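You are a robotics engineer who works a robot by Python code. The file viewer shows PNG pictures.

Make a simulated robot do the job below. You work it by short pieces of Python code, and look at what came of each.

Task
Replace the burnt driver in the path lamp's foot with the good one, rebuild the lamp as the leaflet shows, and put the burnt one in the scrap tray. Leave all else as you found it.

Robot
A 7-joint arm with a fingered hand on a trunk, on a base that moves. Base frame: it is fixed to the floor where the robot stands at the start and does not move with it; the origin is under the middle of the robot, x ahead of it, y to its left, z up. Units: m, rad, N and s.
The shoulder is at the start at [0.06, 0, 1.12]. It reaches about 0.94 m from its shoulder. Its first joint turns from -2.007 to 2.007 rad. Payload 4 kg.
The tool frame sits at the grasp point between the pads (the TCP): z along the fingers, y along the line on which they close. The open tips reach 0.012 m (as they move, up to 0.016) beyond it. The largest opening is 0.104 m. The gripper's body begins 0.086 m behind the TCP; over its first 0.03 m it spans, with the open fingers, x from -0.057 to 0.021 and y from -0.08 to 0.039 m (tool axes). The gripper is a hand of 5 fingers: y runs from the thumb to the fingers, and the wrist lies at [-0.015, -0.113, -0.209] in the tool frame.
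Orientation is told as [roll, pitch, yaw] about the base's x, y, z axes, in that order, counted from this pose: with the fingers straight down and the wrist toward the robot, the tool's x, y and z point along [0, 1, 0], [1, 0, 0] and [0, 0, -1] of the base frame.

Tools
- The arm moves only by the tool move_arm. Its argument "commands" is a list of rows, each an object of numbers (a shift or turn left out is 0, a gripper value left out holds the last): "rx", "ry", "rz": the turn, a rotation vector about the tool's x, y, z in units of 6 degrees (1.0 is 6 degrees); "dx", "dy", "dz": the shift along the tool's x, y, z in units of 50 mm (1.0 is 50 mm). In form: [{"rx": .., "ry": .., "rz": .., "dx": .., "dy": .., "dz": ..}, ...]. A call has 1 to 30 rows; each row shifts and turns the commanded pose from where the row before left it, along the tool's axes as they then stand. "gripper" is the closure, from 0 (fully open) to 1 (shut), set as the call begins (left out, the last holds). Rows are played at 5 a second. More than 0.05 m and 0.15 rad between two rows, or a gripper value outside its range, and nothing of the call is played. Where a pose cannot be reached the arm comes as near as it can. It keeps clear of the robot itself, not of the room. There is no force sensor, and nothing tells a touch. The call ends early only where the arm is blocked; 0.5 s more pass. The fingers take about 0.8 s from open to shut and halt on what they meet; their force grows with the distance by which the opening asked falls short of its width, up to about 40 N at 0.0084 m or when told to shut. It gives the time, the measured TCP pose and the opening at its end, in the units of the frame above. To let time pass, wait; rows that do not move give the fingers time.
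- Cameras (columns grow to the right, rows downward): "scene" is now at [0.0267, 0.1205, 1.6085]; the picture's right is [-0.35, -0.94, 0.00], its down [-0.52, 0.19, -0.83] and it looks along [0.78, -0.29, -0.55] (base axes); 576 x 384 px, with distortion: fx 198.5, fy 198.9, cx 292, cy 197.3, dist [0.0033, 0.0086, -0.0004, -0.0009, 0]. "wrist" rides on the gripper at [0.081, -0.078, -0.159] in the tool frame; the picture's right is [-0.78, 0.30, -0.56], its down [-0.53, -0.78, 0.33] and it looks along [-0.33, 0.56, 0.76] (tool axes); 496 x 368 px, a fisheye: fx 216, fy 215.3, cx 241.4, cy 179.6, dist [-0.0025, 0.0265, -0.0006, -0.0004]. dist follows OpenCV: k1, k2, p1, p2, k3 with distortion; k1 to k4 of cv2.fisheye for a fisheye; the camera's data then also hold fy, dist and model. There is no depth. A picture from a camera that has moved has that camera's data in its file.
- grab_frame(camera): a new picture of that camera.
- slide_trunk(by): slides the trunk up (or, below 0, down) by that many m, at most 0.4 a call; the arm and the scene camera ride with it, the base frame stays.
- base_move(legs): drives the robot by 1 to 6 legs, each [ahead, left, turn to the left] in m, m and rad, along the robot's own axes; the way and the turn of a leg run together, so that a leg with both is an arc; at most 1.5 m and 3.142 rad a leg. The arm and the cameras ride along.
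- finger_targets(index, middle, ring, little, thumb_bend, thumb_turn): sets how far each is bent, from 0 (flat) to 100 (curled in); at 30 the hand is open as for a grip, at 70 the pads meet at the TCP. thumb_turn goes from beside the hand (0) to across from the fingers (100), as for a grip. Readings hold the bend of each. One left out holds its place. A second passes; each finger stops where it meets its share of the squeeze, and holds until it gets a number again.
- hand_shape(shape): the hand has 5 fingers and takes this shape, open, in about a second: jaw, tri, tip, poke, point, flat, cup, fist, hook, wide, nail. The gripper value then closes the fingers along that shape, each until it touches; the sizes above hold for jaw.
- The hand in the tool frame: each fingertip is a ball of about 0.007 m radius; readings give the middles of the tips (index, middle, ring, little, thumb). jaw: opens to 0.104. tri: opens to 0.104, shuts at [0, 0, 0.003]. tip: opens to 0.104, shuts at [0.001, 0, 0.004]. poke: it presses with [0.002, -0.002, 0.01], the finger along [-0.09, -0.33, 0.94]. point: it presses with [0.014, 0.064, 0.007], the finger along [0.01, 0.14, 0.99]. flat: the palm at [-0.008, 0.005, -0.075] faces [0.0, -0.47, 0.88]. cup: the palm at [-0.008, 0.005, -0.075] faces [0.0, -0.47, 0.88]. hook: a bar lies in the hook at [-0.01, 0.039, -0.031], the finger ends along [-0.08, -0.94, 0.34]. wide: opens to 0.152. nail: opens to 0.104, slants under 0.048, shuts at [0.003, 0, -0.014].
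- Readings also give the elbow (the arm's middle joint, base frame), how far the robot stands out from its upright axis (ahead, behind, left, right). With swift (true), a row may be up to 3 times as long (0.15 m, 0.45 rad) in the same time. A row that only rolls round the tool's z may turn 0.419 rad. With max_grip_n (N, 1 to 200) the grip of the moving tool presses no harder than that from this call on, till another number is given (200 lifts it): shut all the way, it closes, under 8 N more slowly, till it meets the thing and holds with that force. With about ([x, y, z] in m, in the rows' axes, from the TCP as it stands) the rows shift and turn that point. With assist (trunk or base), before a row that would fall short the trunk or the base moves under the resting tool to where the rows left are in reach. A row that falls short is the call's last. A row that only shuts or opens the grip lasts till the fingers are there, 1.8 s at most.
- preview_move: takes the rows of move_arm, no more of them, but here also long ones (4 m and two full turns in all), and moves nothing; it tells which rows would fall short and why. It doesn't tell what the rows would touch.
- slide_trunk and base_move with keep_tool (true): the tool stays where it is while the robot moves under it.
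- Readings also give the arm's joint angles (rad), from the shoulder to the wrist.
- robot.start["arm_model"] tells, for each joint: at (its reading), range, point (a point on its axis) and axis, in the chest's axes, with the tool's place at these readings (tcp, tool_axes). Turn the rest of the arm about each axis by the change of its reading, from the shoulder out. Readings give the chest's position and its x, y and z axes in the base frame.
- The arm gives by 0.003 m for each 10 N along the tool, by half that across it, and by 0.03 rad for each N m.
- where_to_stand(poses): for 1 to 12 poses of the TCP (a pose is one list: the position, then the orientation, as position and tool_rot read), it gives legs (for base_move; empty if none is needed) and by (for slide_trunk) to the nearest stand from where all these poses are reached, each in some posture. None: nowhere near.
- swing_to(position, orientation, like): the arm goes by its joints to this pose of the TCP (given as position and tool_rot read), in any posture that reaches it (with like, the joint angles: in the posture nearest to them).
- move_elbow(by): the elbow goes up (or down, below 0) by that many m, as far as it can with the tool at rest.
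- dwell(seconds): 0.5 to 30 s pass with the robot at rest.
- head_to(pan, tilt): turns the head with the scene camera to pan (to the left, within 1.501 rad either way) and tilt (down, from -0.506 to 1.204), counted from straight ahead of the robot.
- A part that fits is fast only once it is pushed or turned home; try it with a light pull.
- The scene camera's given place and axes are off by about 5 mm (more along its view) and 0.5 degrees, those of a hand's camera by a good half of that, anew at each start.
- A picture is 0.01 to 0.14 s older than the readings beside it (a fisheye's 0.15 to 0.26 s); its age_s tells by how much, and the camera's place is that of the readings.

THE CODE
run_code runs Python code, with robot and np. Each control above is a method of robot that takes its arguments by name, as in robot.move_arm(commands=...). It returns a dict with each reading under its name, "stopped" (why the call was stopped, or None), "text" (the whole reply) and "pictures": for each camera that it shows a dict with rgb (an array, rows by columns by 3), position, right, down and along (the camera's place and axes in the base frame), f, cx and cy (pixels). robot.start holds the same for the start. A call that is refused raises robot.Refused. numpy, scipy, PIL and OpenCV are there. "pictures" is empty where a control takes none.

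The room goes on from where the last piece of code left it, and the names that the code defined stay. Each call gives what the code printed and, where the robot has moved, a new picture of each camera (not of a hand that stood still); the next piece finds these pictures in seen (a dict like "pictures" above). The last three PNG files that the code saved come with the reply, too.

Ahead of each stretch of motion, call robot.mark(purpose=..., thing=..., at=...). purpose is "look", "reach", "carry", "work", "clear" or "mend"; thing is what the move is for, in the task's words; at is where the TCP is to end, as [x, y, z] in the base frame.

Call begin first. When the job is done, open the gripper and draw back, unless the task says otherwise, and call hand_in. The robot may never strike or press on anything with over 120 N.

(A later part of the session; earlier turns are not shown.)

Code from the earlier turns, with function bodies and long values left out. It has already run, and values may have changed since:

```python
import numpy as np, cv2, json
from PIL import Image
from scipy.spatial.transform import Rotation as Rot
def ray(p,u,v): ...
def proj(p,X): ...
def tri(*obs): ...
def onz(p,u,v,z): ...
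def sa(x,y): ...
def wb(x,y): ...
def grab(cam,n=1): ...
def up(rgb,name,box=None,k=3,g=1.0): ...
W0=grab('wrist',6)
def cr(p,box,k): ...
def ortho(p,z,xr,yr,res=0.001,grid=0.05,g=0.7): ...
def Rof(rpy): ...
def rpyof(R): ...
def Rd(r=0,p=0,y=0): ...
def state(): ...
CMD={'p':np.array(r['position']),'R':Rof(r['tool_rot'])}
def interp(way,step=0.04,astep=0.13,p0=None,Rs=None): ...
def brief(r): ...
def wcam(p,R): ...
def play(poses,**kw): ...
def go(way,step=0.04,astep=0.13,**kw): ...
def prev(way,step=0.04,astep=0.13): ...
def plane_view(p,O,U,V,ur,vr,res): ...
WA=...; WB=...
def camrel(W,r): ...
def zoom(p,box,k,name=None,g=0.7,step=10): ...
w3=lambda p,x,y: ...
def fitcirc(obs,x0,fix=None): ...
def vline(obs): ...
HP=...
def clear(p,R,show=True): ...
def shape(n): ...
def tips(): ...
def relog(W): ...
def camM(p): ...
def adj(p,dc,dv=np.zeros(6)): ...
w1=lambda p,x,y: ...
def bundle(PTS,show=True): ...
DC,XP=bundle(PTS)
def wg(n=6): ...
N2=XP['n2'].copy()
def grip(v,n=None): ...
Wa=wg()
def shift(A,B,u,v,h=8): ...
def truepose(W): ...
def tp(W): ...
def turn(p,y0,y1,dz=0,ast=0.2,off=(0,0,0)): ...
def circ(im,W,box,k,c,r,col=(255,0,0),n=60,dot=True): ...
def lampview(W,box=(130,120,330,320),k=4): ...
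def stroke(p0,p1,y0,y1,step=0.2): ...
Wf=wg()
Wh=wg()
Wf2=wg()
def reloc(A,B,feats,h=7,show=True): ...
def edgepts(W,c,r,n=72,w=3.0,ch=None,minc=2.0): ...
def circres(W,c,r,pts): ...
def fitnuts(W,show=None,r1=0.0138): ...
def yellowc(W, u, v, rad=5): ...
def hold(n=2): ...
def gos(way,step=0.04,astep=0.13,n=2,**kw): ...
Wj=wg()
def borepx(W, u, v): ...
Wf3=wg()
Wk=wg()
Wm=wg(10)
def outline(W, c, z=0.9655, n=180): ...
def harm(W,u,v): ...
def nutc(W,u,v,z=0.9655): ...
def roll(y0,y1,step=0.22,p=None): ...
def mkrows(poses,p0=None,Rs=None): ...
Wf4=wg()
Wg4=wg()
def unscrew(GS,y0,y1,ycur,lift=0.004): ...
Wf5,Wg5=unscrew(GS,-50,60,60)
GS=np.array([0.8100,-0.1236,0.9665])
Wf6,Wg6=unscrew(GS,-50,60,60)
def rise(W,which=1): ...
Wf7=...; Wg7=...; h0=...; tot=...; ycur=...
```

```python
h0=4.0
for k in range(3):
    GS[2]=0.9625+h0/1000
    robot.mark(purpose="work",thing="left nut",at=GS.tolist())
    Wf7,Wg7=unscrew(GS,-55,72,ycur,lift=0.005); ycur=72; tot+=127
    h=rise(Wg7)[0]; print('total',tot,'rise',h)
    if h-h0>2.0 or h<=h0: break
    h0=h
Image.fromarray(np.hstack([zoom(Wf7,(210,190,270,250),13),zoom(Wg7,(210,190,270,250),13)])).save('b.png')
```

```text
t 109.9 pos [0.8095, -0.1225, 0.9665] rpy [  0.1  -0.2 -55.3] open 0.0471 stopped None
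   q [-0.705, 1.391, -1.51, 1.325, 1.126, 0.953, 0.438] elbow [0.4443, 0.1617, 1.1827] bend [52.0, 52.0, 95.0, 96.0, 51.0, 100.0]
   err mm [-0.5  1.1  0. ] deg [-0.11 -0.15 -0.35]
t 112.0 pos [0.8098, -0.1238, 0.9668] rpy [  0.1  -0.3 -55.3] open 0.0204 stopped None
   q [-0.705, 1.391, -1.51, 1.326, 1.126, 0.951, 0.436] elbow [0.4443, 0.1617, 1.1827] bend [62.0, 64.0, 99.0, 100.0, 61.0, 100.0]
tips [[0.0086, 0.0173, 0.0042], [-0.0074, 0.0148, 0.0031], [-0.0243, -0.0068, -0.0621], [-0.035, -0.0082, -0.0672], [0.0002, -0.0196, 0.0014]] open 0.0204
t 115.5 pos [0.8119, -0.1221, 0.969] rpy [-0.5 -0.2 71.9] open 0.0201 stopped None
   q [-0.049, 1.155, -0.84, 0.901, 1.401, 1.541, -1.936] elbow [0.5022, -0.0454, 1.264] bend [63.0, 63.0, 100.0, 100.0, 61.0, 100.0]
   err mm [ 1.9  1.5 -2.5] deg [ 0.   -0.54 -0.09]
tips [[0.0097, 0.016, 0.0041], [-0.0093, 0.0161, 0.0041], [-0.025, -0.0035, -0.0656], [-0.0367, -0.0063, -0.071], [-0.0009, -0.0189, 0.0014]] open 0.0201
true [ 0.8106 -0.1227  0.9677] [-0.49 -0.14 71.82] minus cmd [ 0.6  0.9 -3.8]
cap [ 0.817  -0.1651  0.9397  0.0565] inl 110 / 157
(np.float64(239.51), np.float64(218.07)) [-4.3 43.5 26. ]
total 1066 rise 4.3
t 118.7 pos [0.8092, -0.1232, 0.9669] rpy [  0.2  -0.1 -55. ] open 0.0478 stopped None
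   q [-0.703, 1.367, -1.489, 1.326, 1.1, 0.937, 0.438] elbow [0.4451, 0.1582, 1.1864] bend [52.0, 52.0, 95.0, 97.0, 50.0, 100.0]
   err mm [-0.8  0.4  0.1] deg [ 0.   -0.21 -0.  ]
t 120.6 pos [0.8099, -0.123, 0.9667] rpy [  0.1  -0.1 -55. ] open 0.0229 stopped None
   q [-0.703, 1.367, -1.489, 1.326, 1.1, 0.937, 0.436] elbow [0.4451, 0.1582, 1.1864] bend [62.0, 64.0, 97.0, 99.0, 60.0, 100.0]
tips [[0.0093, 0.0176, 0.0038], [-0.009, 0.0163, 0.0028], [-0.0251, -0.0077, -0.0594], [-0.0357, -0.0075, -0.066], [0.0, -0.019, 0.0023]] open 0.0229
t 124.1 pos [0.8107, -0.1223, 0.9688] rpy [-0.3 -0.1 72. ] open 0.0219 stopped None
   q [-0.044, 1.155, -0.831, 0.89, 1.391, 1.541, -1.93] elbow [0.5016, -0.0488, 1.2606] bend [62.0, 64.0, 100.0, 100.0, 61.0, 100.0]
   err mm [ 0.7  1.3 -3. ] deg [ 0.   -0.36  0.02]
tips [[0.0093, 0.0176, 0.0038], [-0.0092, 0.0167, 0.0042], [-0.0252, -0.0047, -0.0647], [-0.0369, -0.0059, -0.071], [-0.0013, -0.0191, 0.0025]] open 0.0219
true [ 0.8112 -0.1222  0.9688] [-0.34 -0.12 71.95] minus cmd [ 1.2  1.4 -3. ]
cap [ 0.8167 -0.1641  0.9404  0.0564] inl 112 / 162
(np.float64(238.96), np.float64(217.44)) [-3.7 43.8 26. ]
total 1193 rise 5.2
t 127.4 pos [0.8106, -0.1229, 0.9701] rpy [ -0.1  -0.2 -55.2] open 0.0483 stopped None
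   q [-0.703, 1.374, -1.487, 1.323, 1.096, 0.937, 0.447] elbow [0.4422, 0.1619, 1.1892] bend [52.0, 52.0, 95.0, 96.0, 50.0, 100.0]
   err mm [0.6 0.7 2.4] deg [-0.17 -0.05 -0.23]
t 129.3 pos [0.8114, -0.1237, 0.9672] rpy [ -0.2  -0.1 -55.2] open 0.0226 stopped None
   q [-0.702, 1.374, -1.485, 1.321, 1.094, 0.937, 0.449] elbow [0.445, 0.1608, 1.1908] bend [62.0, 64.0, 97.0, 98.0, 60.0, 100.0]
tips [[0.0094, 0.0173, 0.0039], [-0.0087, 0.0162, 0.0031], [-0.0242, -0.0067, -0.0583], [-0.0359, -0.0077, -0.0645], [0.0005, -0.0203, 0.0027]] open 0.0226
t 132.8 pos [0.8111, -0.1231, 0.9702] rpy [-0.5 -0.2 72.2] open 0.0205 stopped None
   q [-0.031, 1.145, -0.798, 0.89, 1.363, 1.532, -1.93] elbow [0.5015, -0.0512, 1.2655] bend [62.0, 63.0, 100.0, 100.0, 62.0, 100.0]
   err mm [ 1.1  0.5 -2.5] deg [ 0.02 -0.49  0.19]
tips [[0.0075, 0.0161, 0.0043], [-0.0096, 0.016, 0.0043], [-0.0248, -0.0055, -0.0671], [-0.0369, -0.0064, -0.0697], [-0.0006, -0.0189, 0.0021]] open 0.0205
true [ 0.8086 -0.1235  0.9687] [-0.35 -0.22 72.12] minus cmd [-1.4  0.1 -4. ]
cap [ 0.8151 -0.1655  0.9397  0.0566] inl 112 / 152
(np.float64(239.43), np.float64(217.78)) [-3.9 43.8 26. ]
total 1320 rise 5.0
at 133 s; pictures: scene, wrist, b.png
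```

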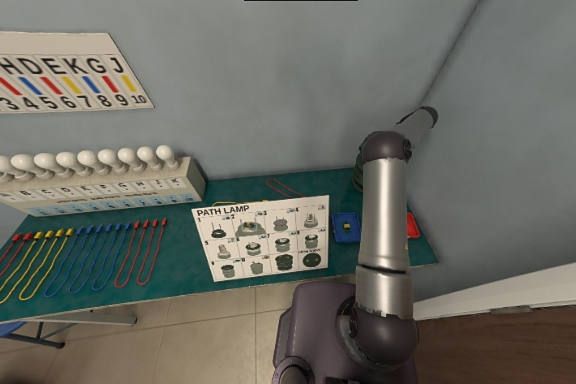

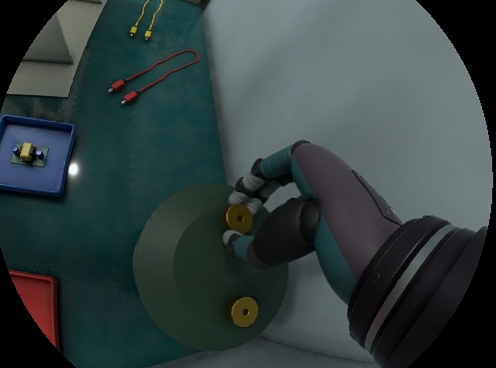

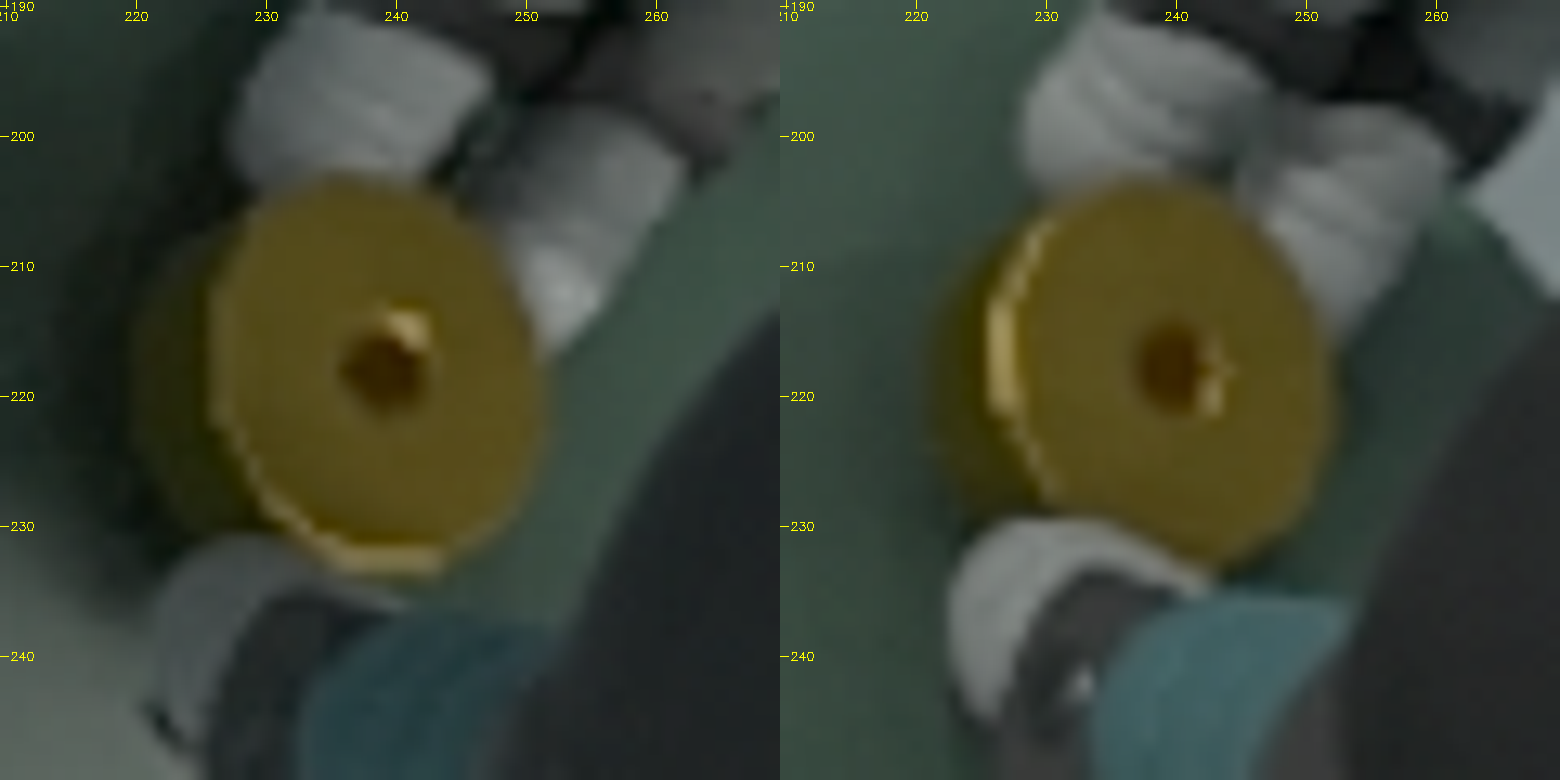

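```python
print(rise(Wf7),rise(Wg7))
def unscrew(GS,y0,y1,ycur,lift=0.005):
    r=play([(GS,CMD['R'])]*2+roll(ycur,y0,p=GS),gripper=0.55)
    grip(1.0,12)
    Wa_=wg(4)
    ps=roll(y0,y1-40,0.19)+stroke(GS,GS+[-0.001,0,lift],y1-40,y1,0.145); ps+=[ps[-1]]*3
    r=play(ps)
    Wb_=wg(4); p,R=tp(Wb_)
    return Wa_,Wb_
h0=5.1
for k in range(2):
    GS[2]=0.9622+h0/1000
    robot.mark(purpose="work",thing="left nut",at=GS.tolist())
    Wf7,Wg7=unscrew(GS,-55,72,ycur); ycur=72; tot+=127
    h=rise(Wg7)[0]; print('total',tot,'rise before',rise(Wf7),'after',h)
    if h-h0>1.8: break
    h0=h
Image.fromarray(np.hstack([zoom(Wf7,(210,190,270,250),13),zoom(Wg7,(210,190,270,250),13)])).save('b.png')
```

```text
(np.float64(2.9), array([ 0.1, -0. ])) (np.float64(5.0), array([-0.3,  0.7]))
t 136.1 pos [0.8114, -0.1225, 0.9678] rpy [  0.   -0.2 -55.2] open 0.0473 stopped None
   q [-0.698, 1.363, -1.473, 1.318, 1.079, 0.93, 0.454] elbow [0.4454, 0.1613, 1.1902] bend [52.0, 52.0, 95.0, 96.0, 51.0, 100.0]
   err mm [1.4 1.1 0.5] deg [-0.19 -0.13 -0.23]
t 138.2 pos [0.8107, -0.1227, 0.967] rpy [ -0.1  -0.2 -55.2] open 0.0183 stopped None
   q [-0.698, 1.363, -1.473, 1.318, 1.079, 0.932, 0.456] elbow [0.4464, 0.1616, 1.1903] bend [63.0, 64.0, 99.0, 100.0, 61.0, 100.0]
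tips [[0.0098, 0.0157, 0.0053], [-0.008, 0.015, 0.0039], [-0.0249, -0.0065, -0.0608], [-0.036, -0.0078, -0.0674], [0.0001, -0.0205, 0.003]] open 0.0183
t 141.5 pos [0.8107, -0.1216, 0.9716] rpy [-0.3 -0.1 72.1] open 0.0173 stopped None
   q [-0.017, 1.126, -0.742, 0.895, 1.311, 1.506, -1.922] elbow [0.4973, -0.0547, 1.2717] bend [63.0, 63.0, 100.0, 100.0, 62.0, 100.0]
   err mm [ 1.7  2.  -0.7] deg [ 0.   -0.36  0.08]
true [ 0.8093 -0.124   0.9698] [-0.34 -0.11 71.95] minus cmd [ 0.3 -0.4 -2.5]
total 1447 rise before (np.float64(3.1), array([ 0.1, -0. ])) after 6.8
t 144.7 pos [0.81, -0.1227, 0.9684] rpy [  0.1  -0.2 -55.4] open 0.0469 stopped None
   q [-0.703, 1.349, -1.463, 1.325, 1.061, 0.922, 0.461] elbow [0.4444, 0.1608, 1.1948] bend [52.0, 51.0, 95.0, 97.0, 52.0, 100.0]
   err mm [ 0.   0.9 -0.6] deg [-0.12 -0.22 -0.4 ]
t 146.8 pos [0.8102, -0.123, 0.9693] rpy [  0.   -0.3 -55.2] open 0.02 stopped None
   q [-0.702, 1.347, -1.461, 1.325, 1.061, 0.92, 0.459] elbow [0.4444, 0.1608, 1.1948] bend [62.0, 64.0, 100.0, 100.0, 61.0, 100.0]
tips [[0.0089, 0.0168, 0.0044], [-0.009, 0.0154, 0.004], [-0.0251, -0.0067, -0.0622], [-0.0359, -0.0076, -0.0665], [0.0, -0.0195, 0.003]] open 0.02
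t 150.1 pos [0.8104, -0.1214, 0.9749] rpy [-0.3 -0.3 72.1] open 0.02 stopped None
   q [-0.005, 1.119, -0.719, 0.885, 1.293, 1.508, -1.915] elbow [0.4957, -0.059, 1.2713] bend [62.0, 64.0, 100.0, 100.0, 61.0, 100.0]
   err mm [1.4 2.2 0.9] deg [ 0.24 -0.38  0.08]
true [ 0.8104 -0.1224  0.9746] [-0.38 -0.3  72.05] minus cmd [1.4 1.2 0.6]
total 1574 rise before (np.float64(3.1), array([-0.,  0.])) after 8.7
at 150 s; pictures: scene, wrist, b.png
```

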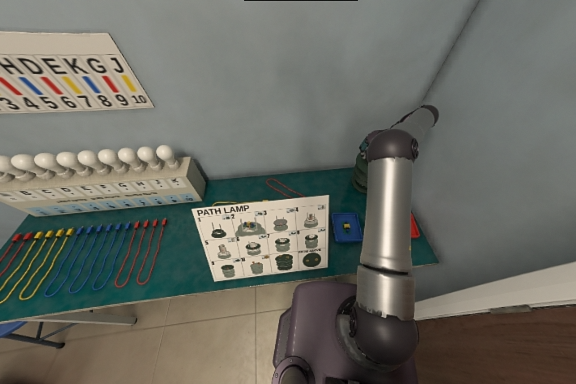

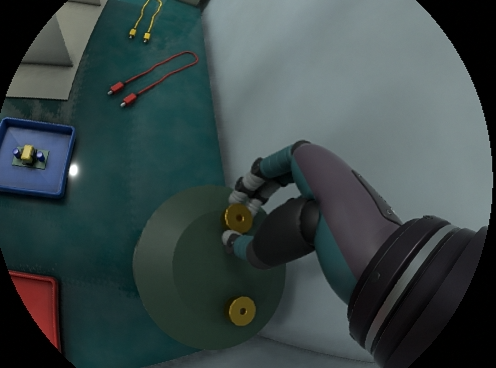

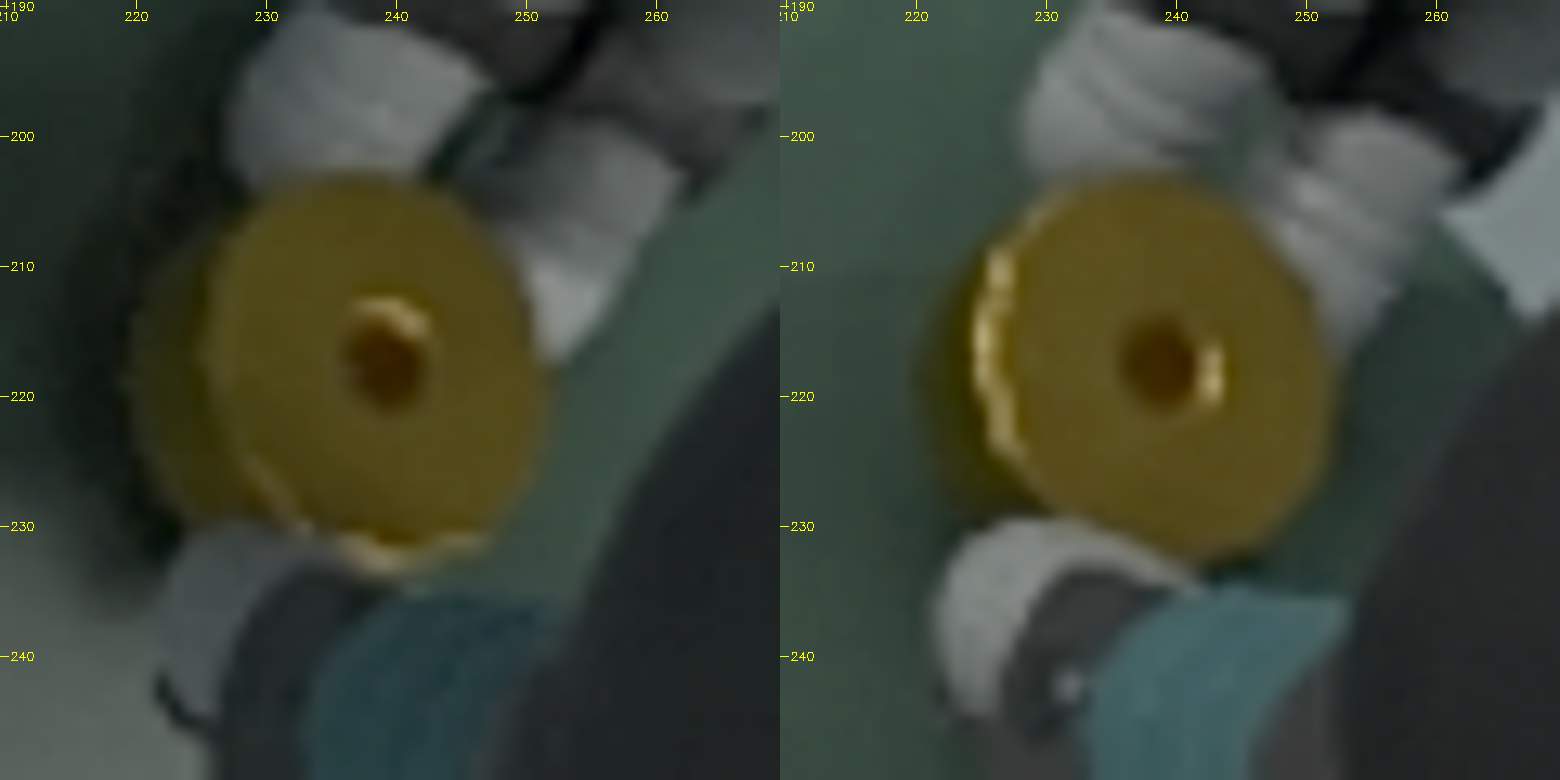

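```python
for W in (Wf,Wf2,Wf3,Wf4,Wf5,Wf6,Wf7): print(rise(W)[0],end=' ')
print()
NP1=np.array([0.615,-0.165,0.80])
robot.mark(purpose="carry",thing="left nut",at=[0.615,-0.165,0.814])
p=CMD['p'].copy()
r=gos([(p+[0,0,0.012],Rd(0,0,62),0.004),(p+[-0.01,0,0.035],Rd(0,0,52),0.012)],n=2); tips()
Wr=wg(); tp(Wr)
zoom(Wr,(160,170,300,320),8,'a.png',0.55);
```

```text
0.7 0.8 0.8 0.9 1.6 1.0 3.1 
t 152.1 pos [0.7983, -0.1236, 1.0102] rpy [ 0.1 -0.2 51.7] open 0.02 stopped None
   q [-0.122, 0.963, -0.805, 1.147, 1.34, 1.323, -1.723] elbow [0.4669, -0.0221, 1.3173] bend [62.0, 64.0, 100.0, 100.0, 61.0, 100.0]
   err mm [-0.7  0.   1.2] deg [ 0.22 -0.1  -0.26]
tips [[0.0089, 0.0168, 0.0044], [-0.009, 0.0154, 0.004], [-0.0247, -0.0042, -0.0654], [-0.0369, -0.0048, -0.0708], [0.0003, -0.0188, 0.0032]] open 0.02
true [ 0.7982 -0.1241  1.0095] [ 0.08 -0.34 51.72] minus cmd [-0.8 -0.5  0.5]
at 152 s; pictures: scene, wrist, a.png
```

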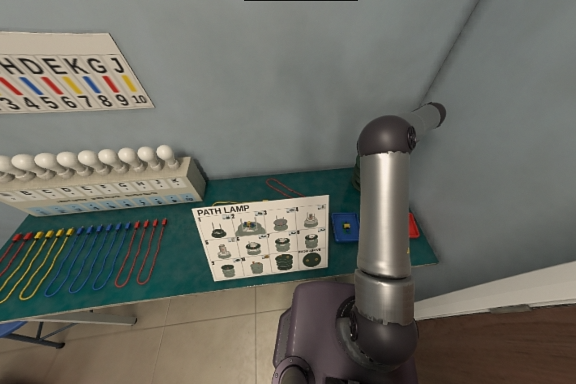

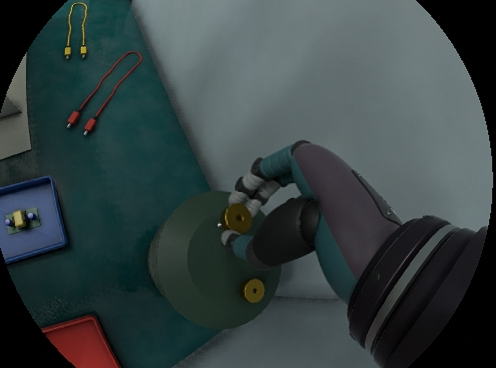

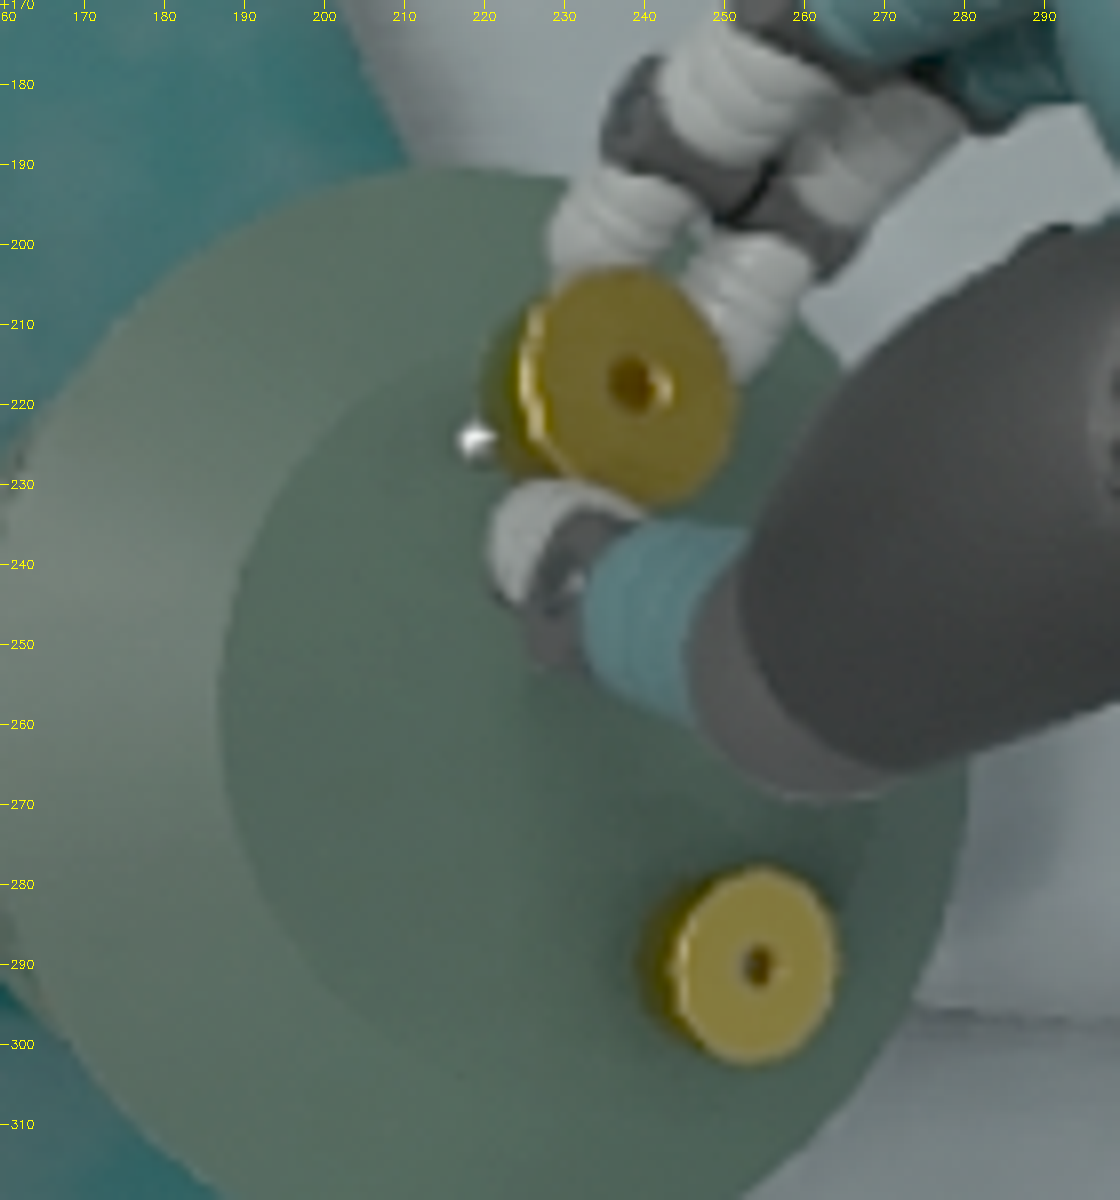

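```python
def smooth(way,step=0.04,astep=0.13,p0=None,Rs=None):
    # Catmull-Rom through the way points, slerp of the turn by arc length
    from scipy.interpolate import PchipInterpolator
    from scipy.spatial.transform import Slerp
    P=[CMD['p'].copy() if p0 is None else np.array(p0,float)]; Q=[CMD['R'] if Rs is None else Rs]
    for w in way: P.append(np.array(w[0],float)); Q.append(Q[-1] if w[1] is None else w[1])
    P=np.array(P); d=[max(np.linalg.norm(P[i+1]-P[i])/(way[i][2] if len(way[i])>2 else step),Rot.from_matrix(Q[i].T@Q[i+1]).magnitude()/astep,1e-3) for i in range(len(way))]
    t=np.r_[0,np.cumsum(d)]; f=PchipInterpolator(t,P); sl=Slerp(t,Rot.from_matrix(np.array(Q)))
    n=int(np.ceil(t[-1]))
    while True:
        tt=np.linspace(0,t[-1],n+1); pp=f(tt); rr=sl(np.clip(tt,0,t[-1]))
        if np.linalg.norm(np.diff(pp,axis=0),axis=1).max()<0.049 and (rr[:-1].inv()*rr[1:]).magnitude().max()<0.148: break
        n+=1
    return [(pp[i],rr[i].as_matrix()) for i in range(1,n+1)]
def flow(way,step=0.04,astep=0.13,n=0,check=True,**kw):
    ps=smooth(way,step,astep)
    if check:
        m=min(clear(p,R,False) for p,R in ps)
        t=robot.preview_move(commands=mkrows(ps if len(ps)<=30 else ps[1::2]+[ps[-1]]))['text']
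        if m<0.008 or not t.startswith('every'): print('NOT RUN wall clearance',m,t); return None
    return play(ps+[ps[-1]]*n,**kw)
r=flow([((0.74,-0.135,1.005),Rd(0,0,40)),((0.65,-0.16,0.95),Rd(0,0,20)),((0.615,-0.165,0.86),Rd(0,0,10)),((0.615,-0.165,0.825),Rd(0,0,10),0.02)],n=3)
Ws=wg(); tp(Ws); up(Ws['rgb'],'a.png',None,3,0.7)
```

```text
t 154.6 pos [0.6152, -0.1648, 0.8239] rpy [ 0.2 -0.3  9.9] open 0.0197 stopped None
   q [-0.229, 0.981, -0.74, 2.059, 2.136, 0.876, -2.248] elbow [0.4648, 0.0069, 1.3109] bend [62.0, 63.0, 100.0, 100.0, 61.0, 100.0]
   err mm [ 0.2  0.2 -1.1] deg [ 0.28 -0.24 -0.14]
true [ 0.6146 -0.1631  0.8232] [ 0.28 -0.33  9.88] minus cmd [-0.4  1.9 -1.8]
at 155 s; pictures: scene, wrist, a.png
```

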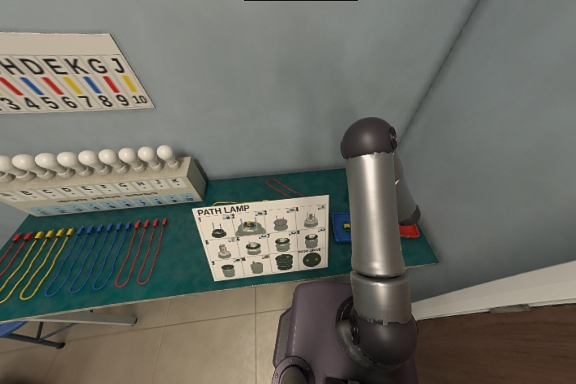

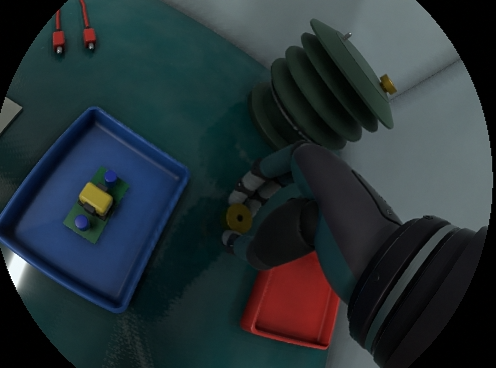

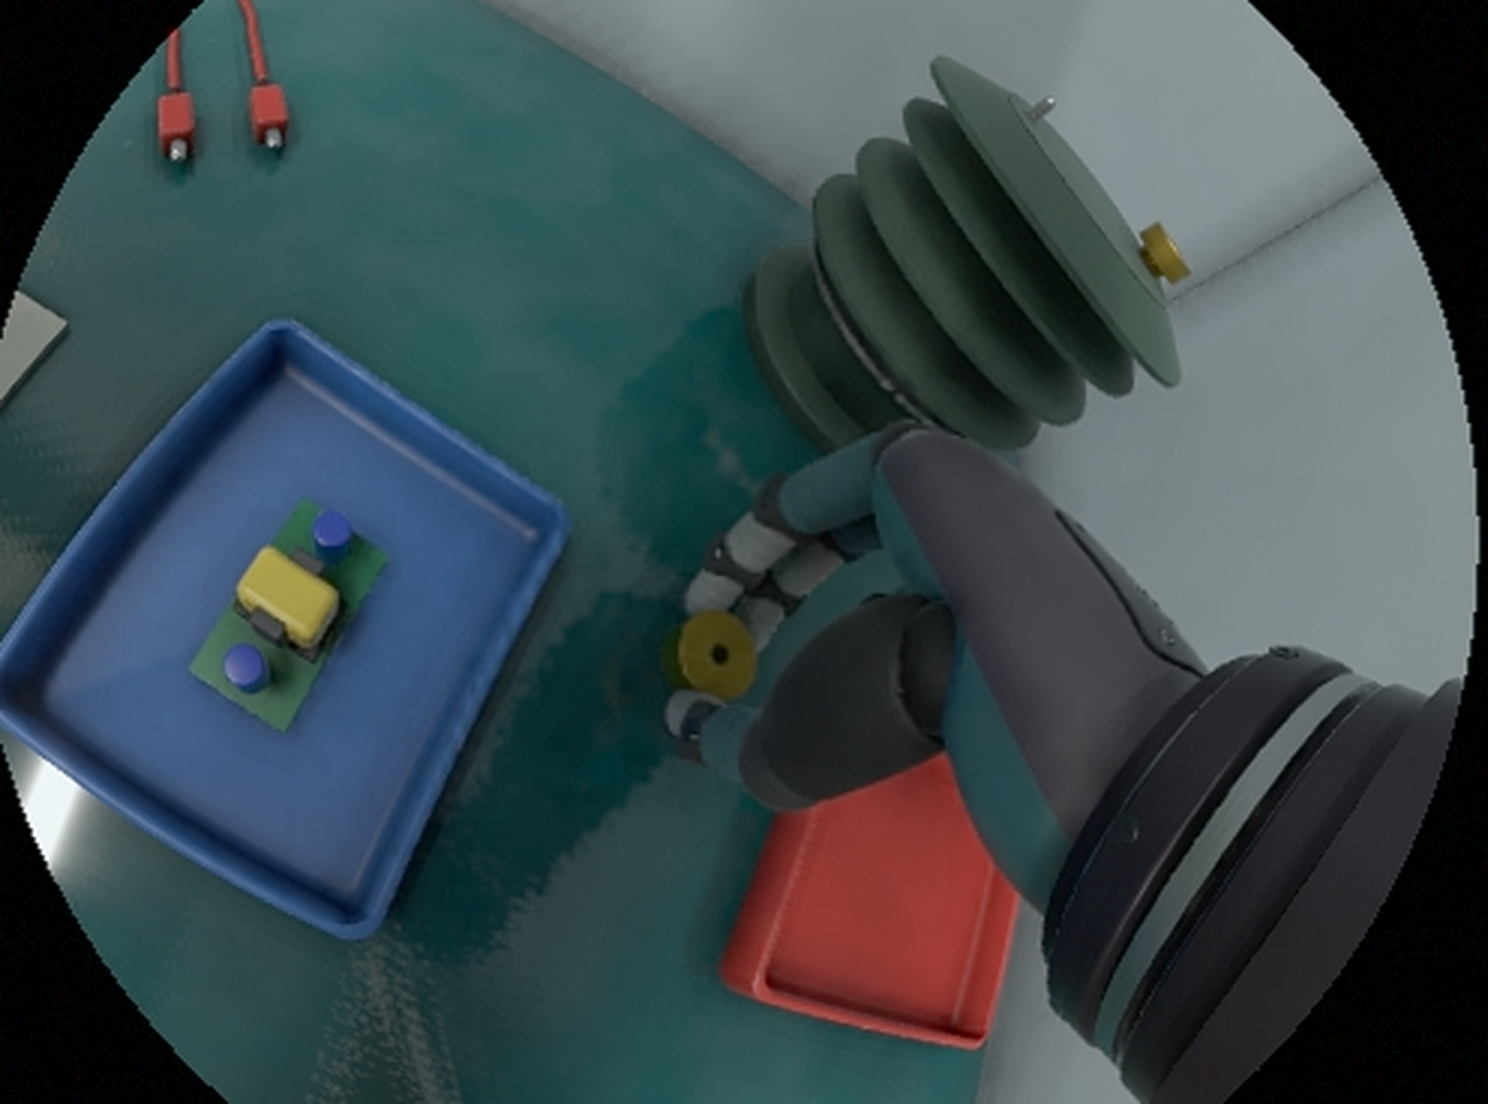

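```python
WAc=adj(WA,DC); WBc=adj(WB,DC); W0c=adj(W0,DC)
print('stand',tri(w3(W0c,332,243),w3(WAc,234,589),w3(WBc,48,694),w3(Ws,67,323)))
print('plug1',tri(w3(W0c,351,174),w3(WAc,248,465),w3(WBc,62,559),w3(Ws,178,152)))
print('drv',tri(w3(W0c,449,309),w3(WAc,385,706),w3(WBc,196,831),w3(Ws,285,593)))
LC=np.array([0.8165,-0.1648,0.8])
def prof(W,u,v):
    # point on the lamp's silhouette: closest approach of the ray to the axis -> r,z
    o,d=ray(W,u,v); t=(LC[:2]-o[:2])@d[:2]/(d[:2]@d[:2]); X=o+t*d; return round(np.hypot(*(X-LC)[:2]),4),round(X[2],4)
box=(240,10,410,160); k=9
im=zoom(Ws,box,k,g=0.55)
for r_,z_ in [(0.086,0.940),(0.0565,0.953),(0.079,0.912),(0.079,0.884),(0.079,0.856),(0.072,0.80),(0.066,0.838)]: circ(im,Ws,box,k,(LC[0],LC[1],z_),r_,n=90)
Image.fromarray(im).save('a.png')
robot.mark(purpose="carry",thing="left nut",at=[0.615,-0.165,0.813])
r=gos([((0.615,-0.165,0.8135),None,0.004)],n=2)
Wt=wg(); tp(Wt); zoom(Wt,(200,180,280,260),10,'b.png',0.55);
```

```text
stand (array([0.5576, 0.0571, 0.8   ]), [0.0012, 0.0019, 0.0013, 0.0019])
plug1 (array([0.6259, 0.0994, 0.8047]), [0.0007, 0.001, 0.0008, 0.0012])
drv (array([ 0.5497, -0.0635,  0.8222]), [0.0009, 0.0008, 0.0021, 0.0016])
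t 155.9 pos [0.6158, -0.1635, 0.8138] rpy [ 0.2 -0.3  9.9] open 0.0194 stopped None
   q [-0.22, 1.016, -0.726, 2.046, 2.168, 0.885, -2.267] elbow [0.4741, 0.0062, 1.3052] bend [62.0, 64.0, 100.0, 100.0, 61.0, 100.0]
   err mm [0.8 1.5 0.3] deg [ 0.28 -0.24 -0.14]
true [ 0.6153 -0.1641  0.8121] [ 0.16 -0.42  9.87] minus cmd [ 0.3  0.9 -1.4]
at 156 s; pictures: scene, wrist, a.png, b.png
```

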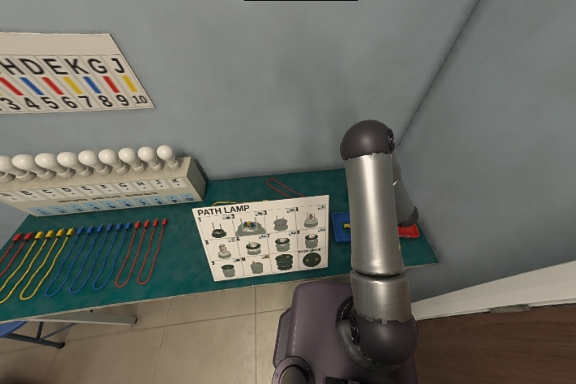

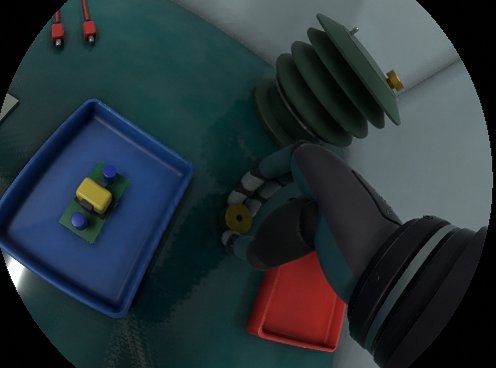

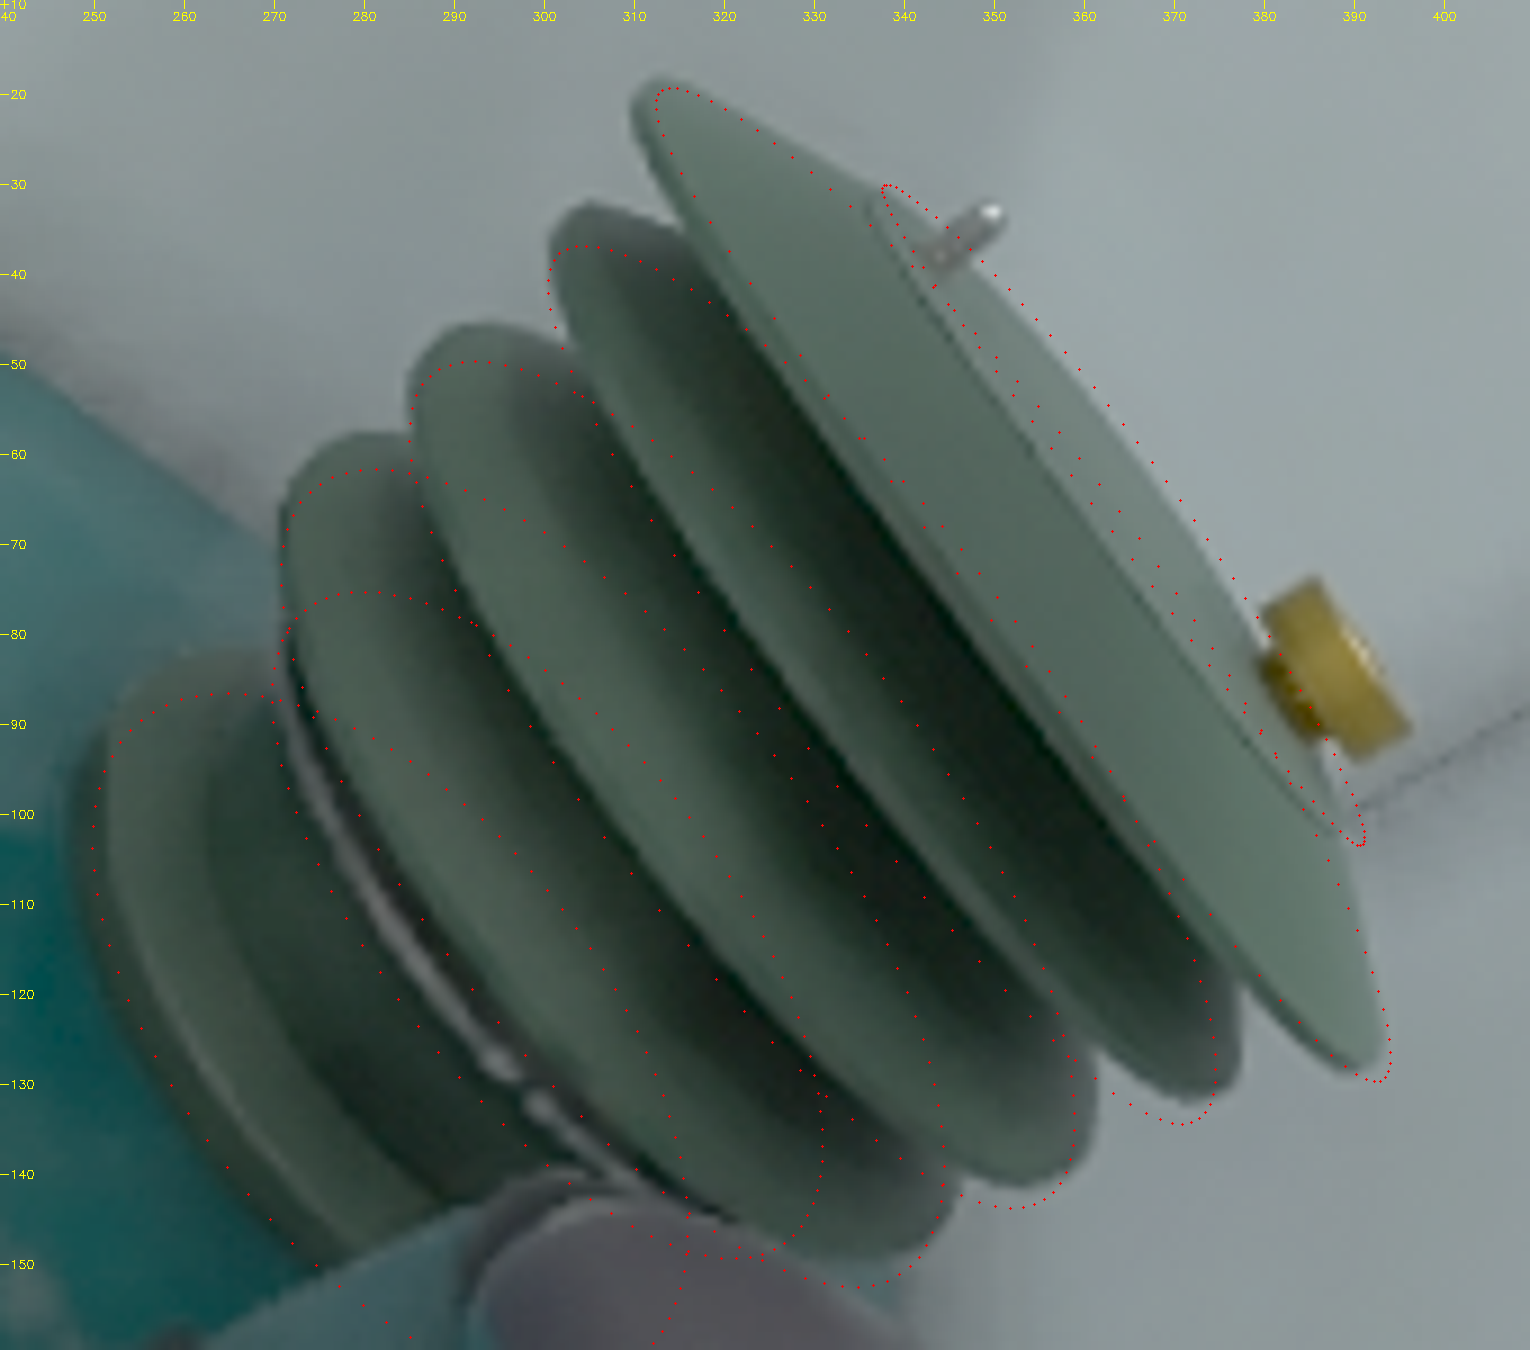

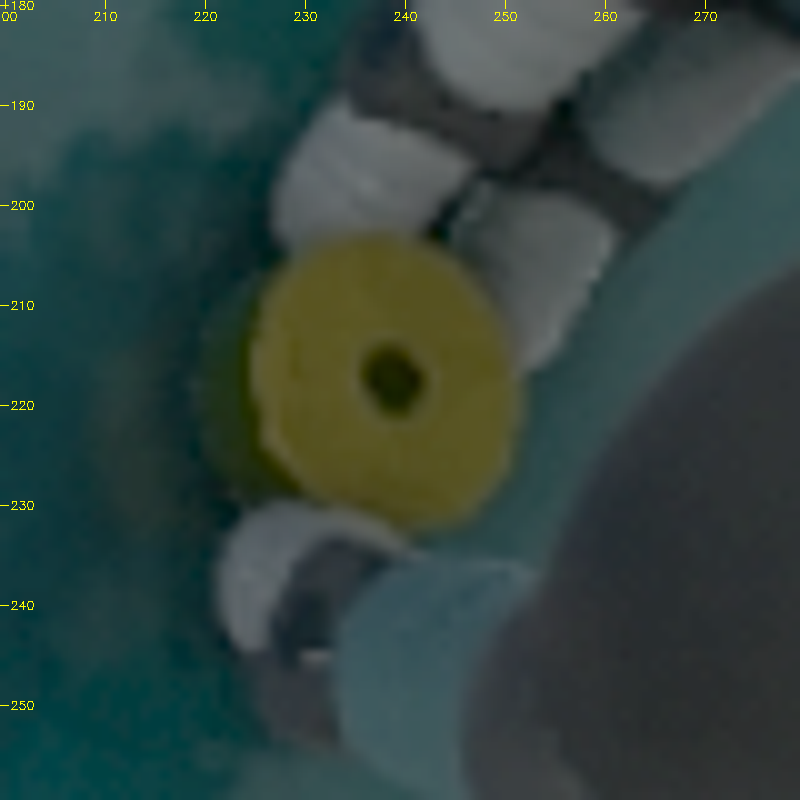

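```python
HP[7]=((-0.015,-0.113,-0.209),0.046)
robot.mark(purpose="clear",thing="left nut",at=[0.615,-0.165,0.85])
r=play([(np.array([0.615,-0.165,0.8125]),CMD['R'])]*3+[(np.array([0.615,-0.165,z]),CMD['R']) for z in (0.82,0.835)],gripper=0.55)
Wu=wg(3); 
G2=np.array([0.8235,-0.2068,0.9638])
robot.mark(purpose="reach",thing="right nut",at=G2.tolist())
r=flow([((0.63,-0.17,0.90),Rd(0,0,5)),((0.69,-0.185,0.985),Rd(0,0,-20)),((0.79,-0.20,1.005),Rd(0,0,-55)),(G2+[0,0,0.018],Rd(0,0,-66),0.02)],n=3)
Wv=wg(); tp(Wv)
b=borepx(Wv,*proj(Wv,N2)[0]); print(b,onz(Wv,*b,0.9655)); fitnuts(Wv)
Image.fromarray(np.hstack([zoom(Wu,(180,170,290,280),7,g=0.55),zoom(Wv,(180,170,290,280),7,g=0.55)])).save('a.png')
```

```text
t 158.2 pos [0.6153, -0.1645, 0.8337] rpy [ 0.2 -0.3  9.9] open 0.0462 stopped None
   q [-0.234, 0.951, -0.75, 2.066, 2.105, 0.866, -2.229] elbow [0.4614, 0.0078, 1.3205] bend [52.0, 52.0, 95.0, 96.0, 52.0, 100.0]
   err mm [ 0.3  0.5 -1.3] deg [ 0.28 -0.24 -0.14]
t 161.3 pos [0.824, -0.206, 0.9833] rpy [ -0.2  -0.1 -65.8] open 0.0462 stopped None
   q [-0.49, 1.332, -1.435, 1.154, 0.941, 0.993, 0.62] elbow [0.4835, 0.1008, 1.2017] bend [52.0, 52.0, 95.0, 96.0, 52.0, 100.0]
   err mm [0.5 0.8 1.5] deg [-0.2   0.16  0.22]
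true [ 0.8247 -0.2064  0.9824] [ -0.1   -0.13 -66.02] minus cmd [1.2 0.4 0.6]
(np.float64(229.26), np.float64(224.09)) [ 0.8229 -0.2051  0.9655]
cap [ 0.8176 -0.1634  0.9401  0.056 ] inl 141 / 169
at 161 s; pictures: scene, wrist, a.png
```

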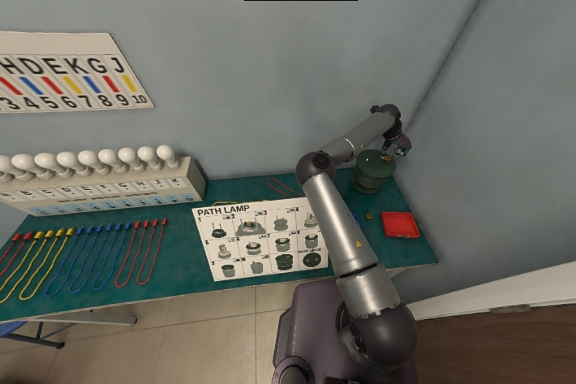

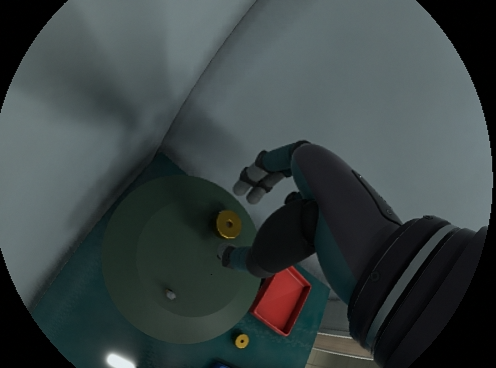

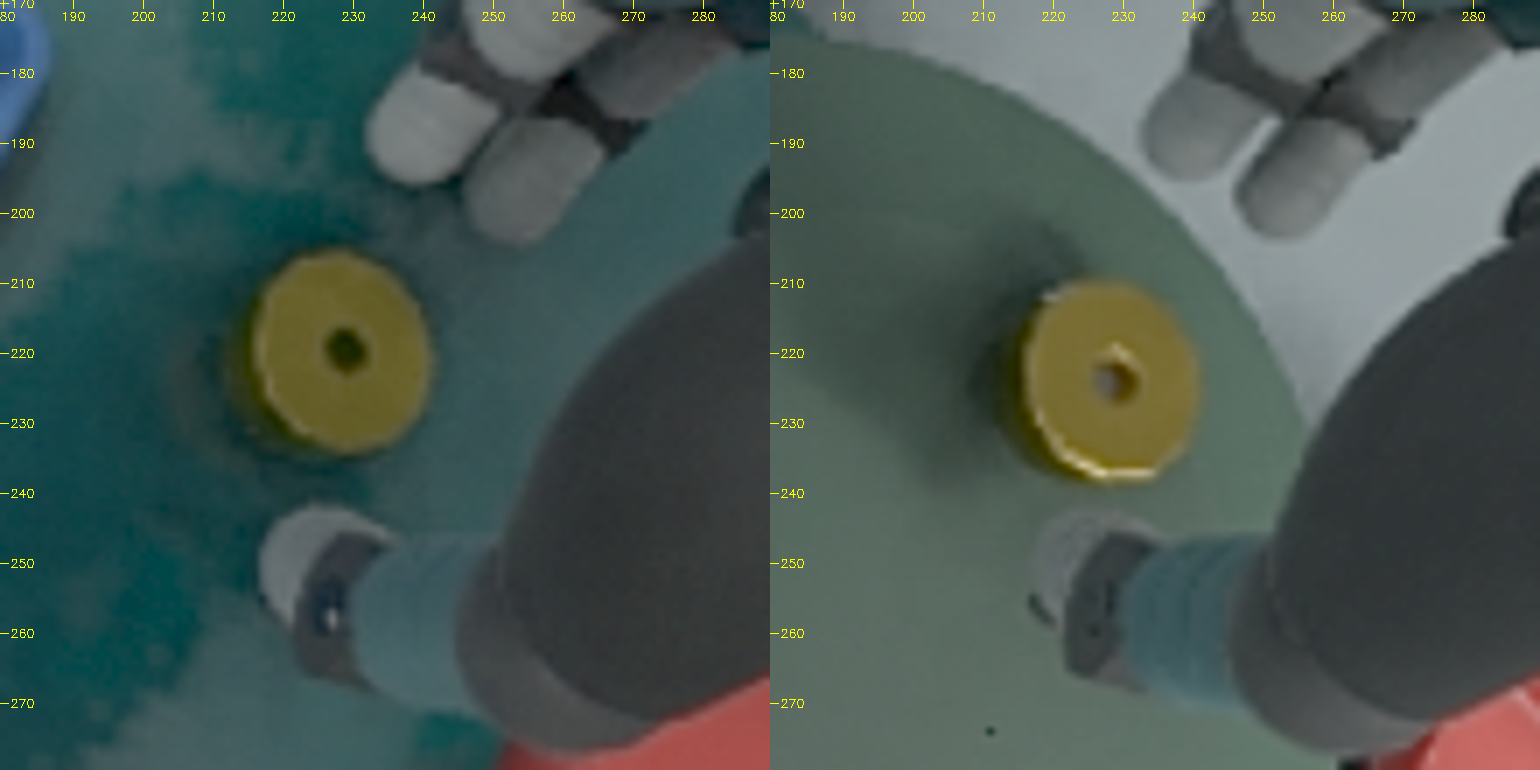

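```python
G2=np.array([0.8232,-0.2063,0.9640])
clear(G2,Rd(0,0,38)); clear(G2,Rd(0,0,-66))
r=go([(G2,None,0.009)])
robot.mark(purpose="work",thing="right nut",at=G2.tolist())
grip(1.0,15)
W2a=wg(); tp(W2a); print(rise(W2a,2))
ps=roll(-66,38,0.18); r=play(ps+[ps[-1]]*3); tips()
W2b=wg(); tp(W2b); print(rise(W2b,2))
Image.fromarray(np.hstack([zoom(W2a,(210,190,270,250),13),zoom(W2b,(210,190,270,250),13)])).save('b.png')
```

```text
clear back 0.046 (1) right 0.018 (7) table 0.149
clear back 0.025 (6) right 0.047 (2) table 0.149
t 162.5 pos [0.8251, -0.2073, 0.965] rpy [ -0.1  -0.1 -65.8] open 0.0462 stopped None
   q [-0.494, 1.368, -1.435, 1.164, 0.977, 0.972, 0.614] elbow [0.4828, 0.1032, 1.1909] bend [52.0, 52.0, 95.0, 96.0, 52.0, 100.0]
   err mm [ 1.9 -1.   1. ] deg [-0.15  0.06  0.17]
t 164.5 pos [0.825, -0.2076, 0.9653] rpy [ -0.1  -0.1 -65.8] open 0.0183 stopped None
   q [-0.494, 1.368, -1.436, 1.164, 0.976, 0.972, 0.614] elbow [0.4828, 0.1032, 1.1909] bend [64.0, 65.0, 98.0, 99.0, 60.0, 100.0]
tips [[0.0094, 0.0152, 0.0038], [-0.009, 0.013, 0.0038], [-0.0252, -0.007, -0.0607], [-0.036, -0.0082, -0.066], [0.0002, -0.0213, 0.003]] open 0.0183
true [ 0.8235 -0.2068  0.9657] [-8.000e-02 -3.000e-02 -6.575e+01] minus cmd [ 0.3 -0.5  1.7]
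(np.float64(-0.0), array([-0.8,  0.3]))
t 167.4 pos [0.8264, -0.2044, 0.9656] rpy [-0.3 -0.3 38. ] open 0.0191 stopped None
   q [0.07, 1.045, -0.663, 1.051, 1.306, 1.152, -1.614] elbow [0.4841, -0.0789, 1.2951] bend [64.0, 65.0, 100.0, 100.0, 59.0, 100.0]
   err mm [3.2 1.9 1.6] deg [-0.05 -0.4  -0.01]
tips [[0.0094, 0.0152, 0.0038], [-0.009, 0.013, 0.0038], [-0.025, -0.0051, -0.0661], [-0.0372, -0.0059, -0.0711], [0.0007, -0.0193, 0.0015]] open 0.0191
true [ 0.8244 -0.2046  0.9647] [-0.26 -0.34 38.12] minus cmd [1.2 1.7 0.7]
(np.float64(-0.1), array([0.1, 0.8]))
at 167 s; pictures: scene, wrist, b.png
```

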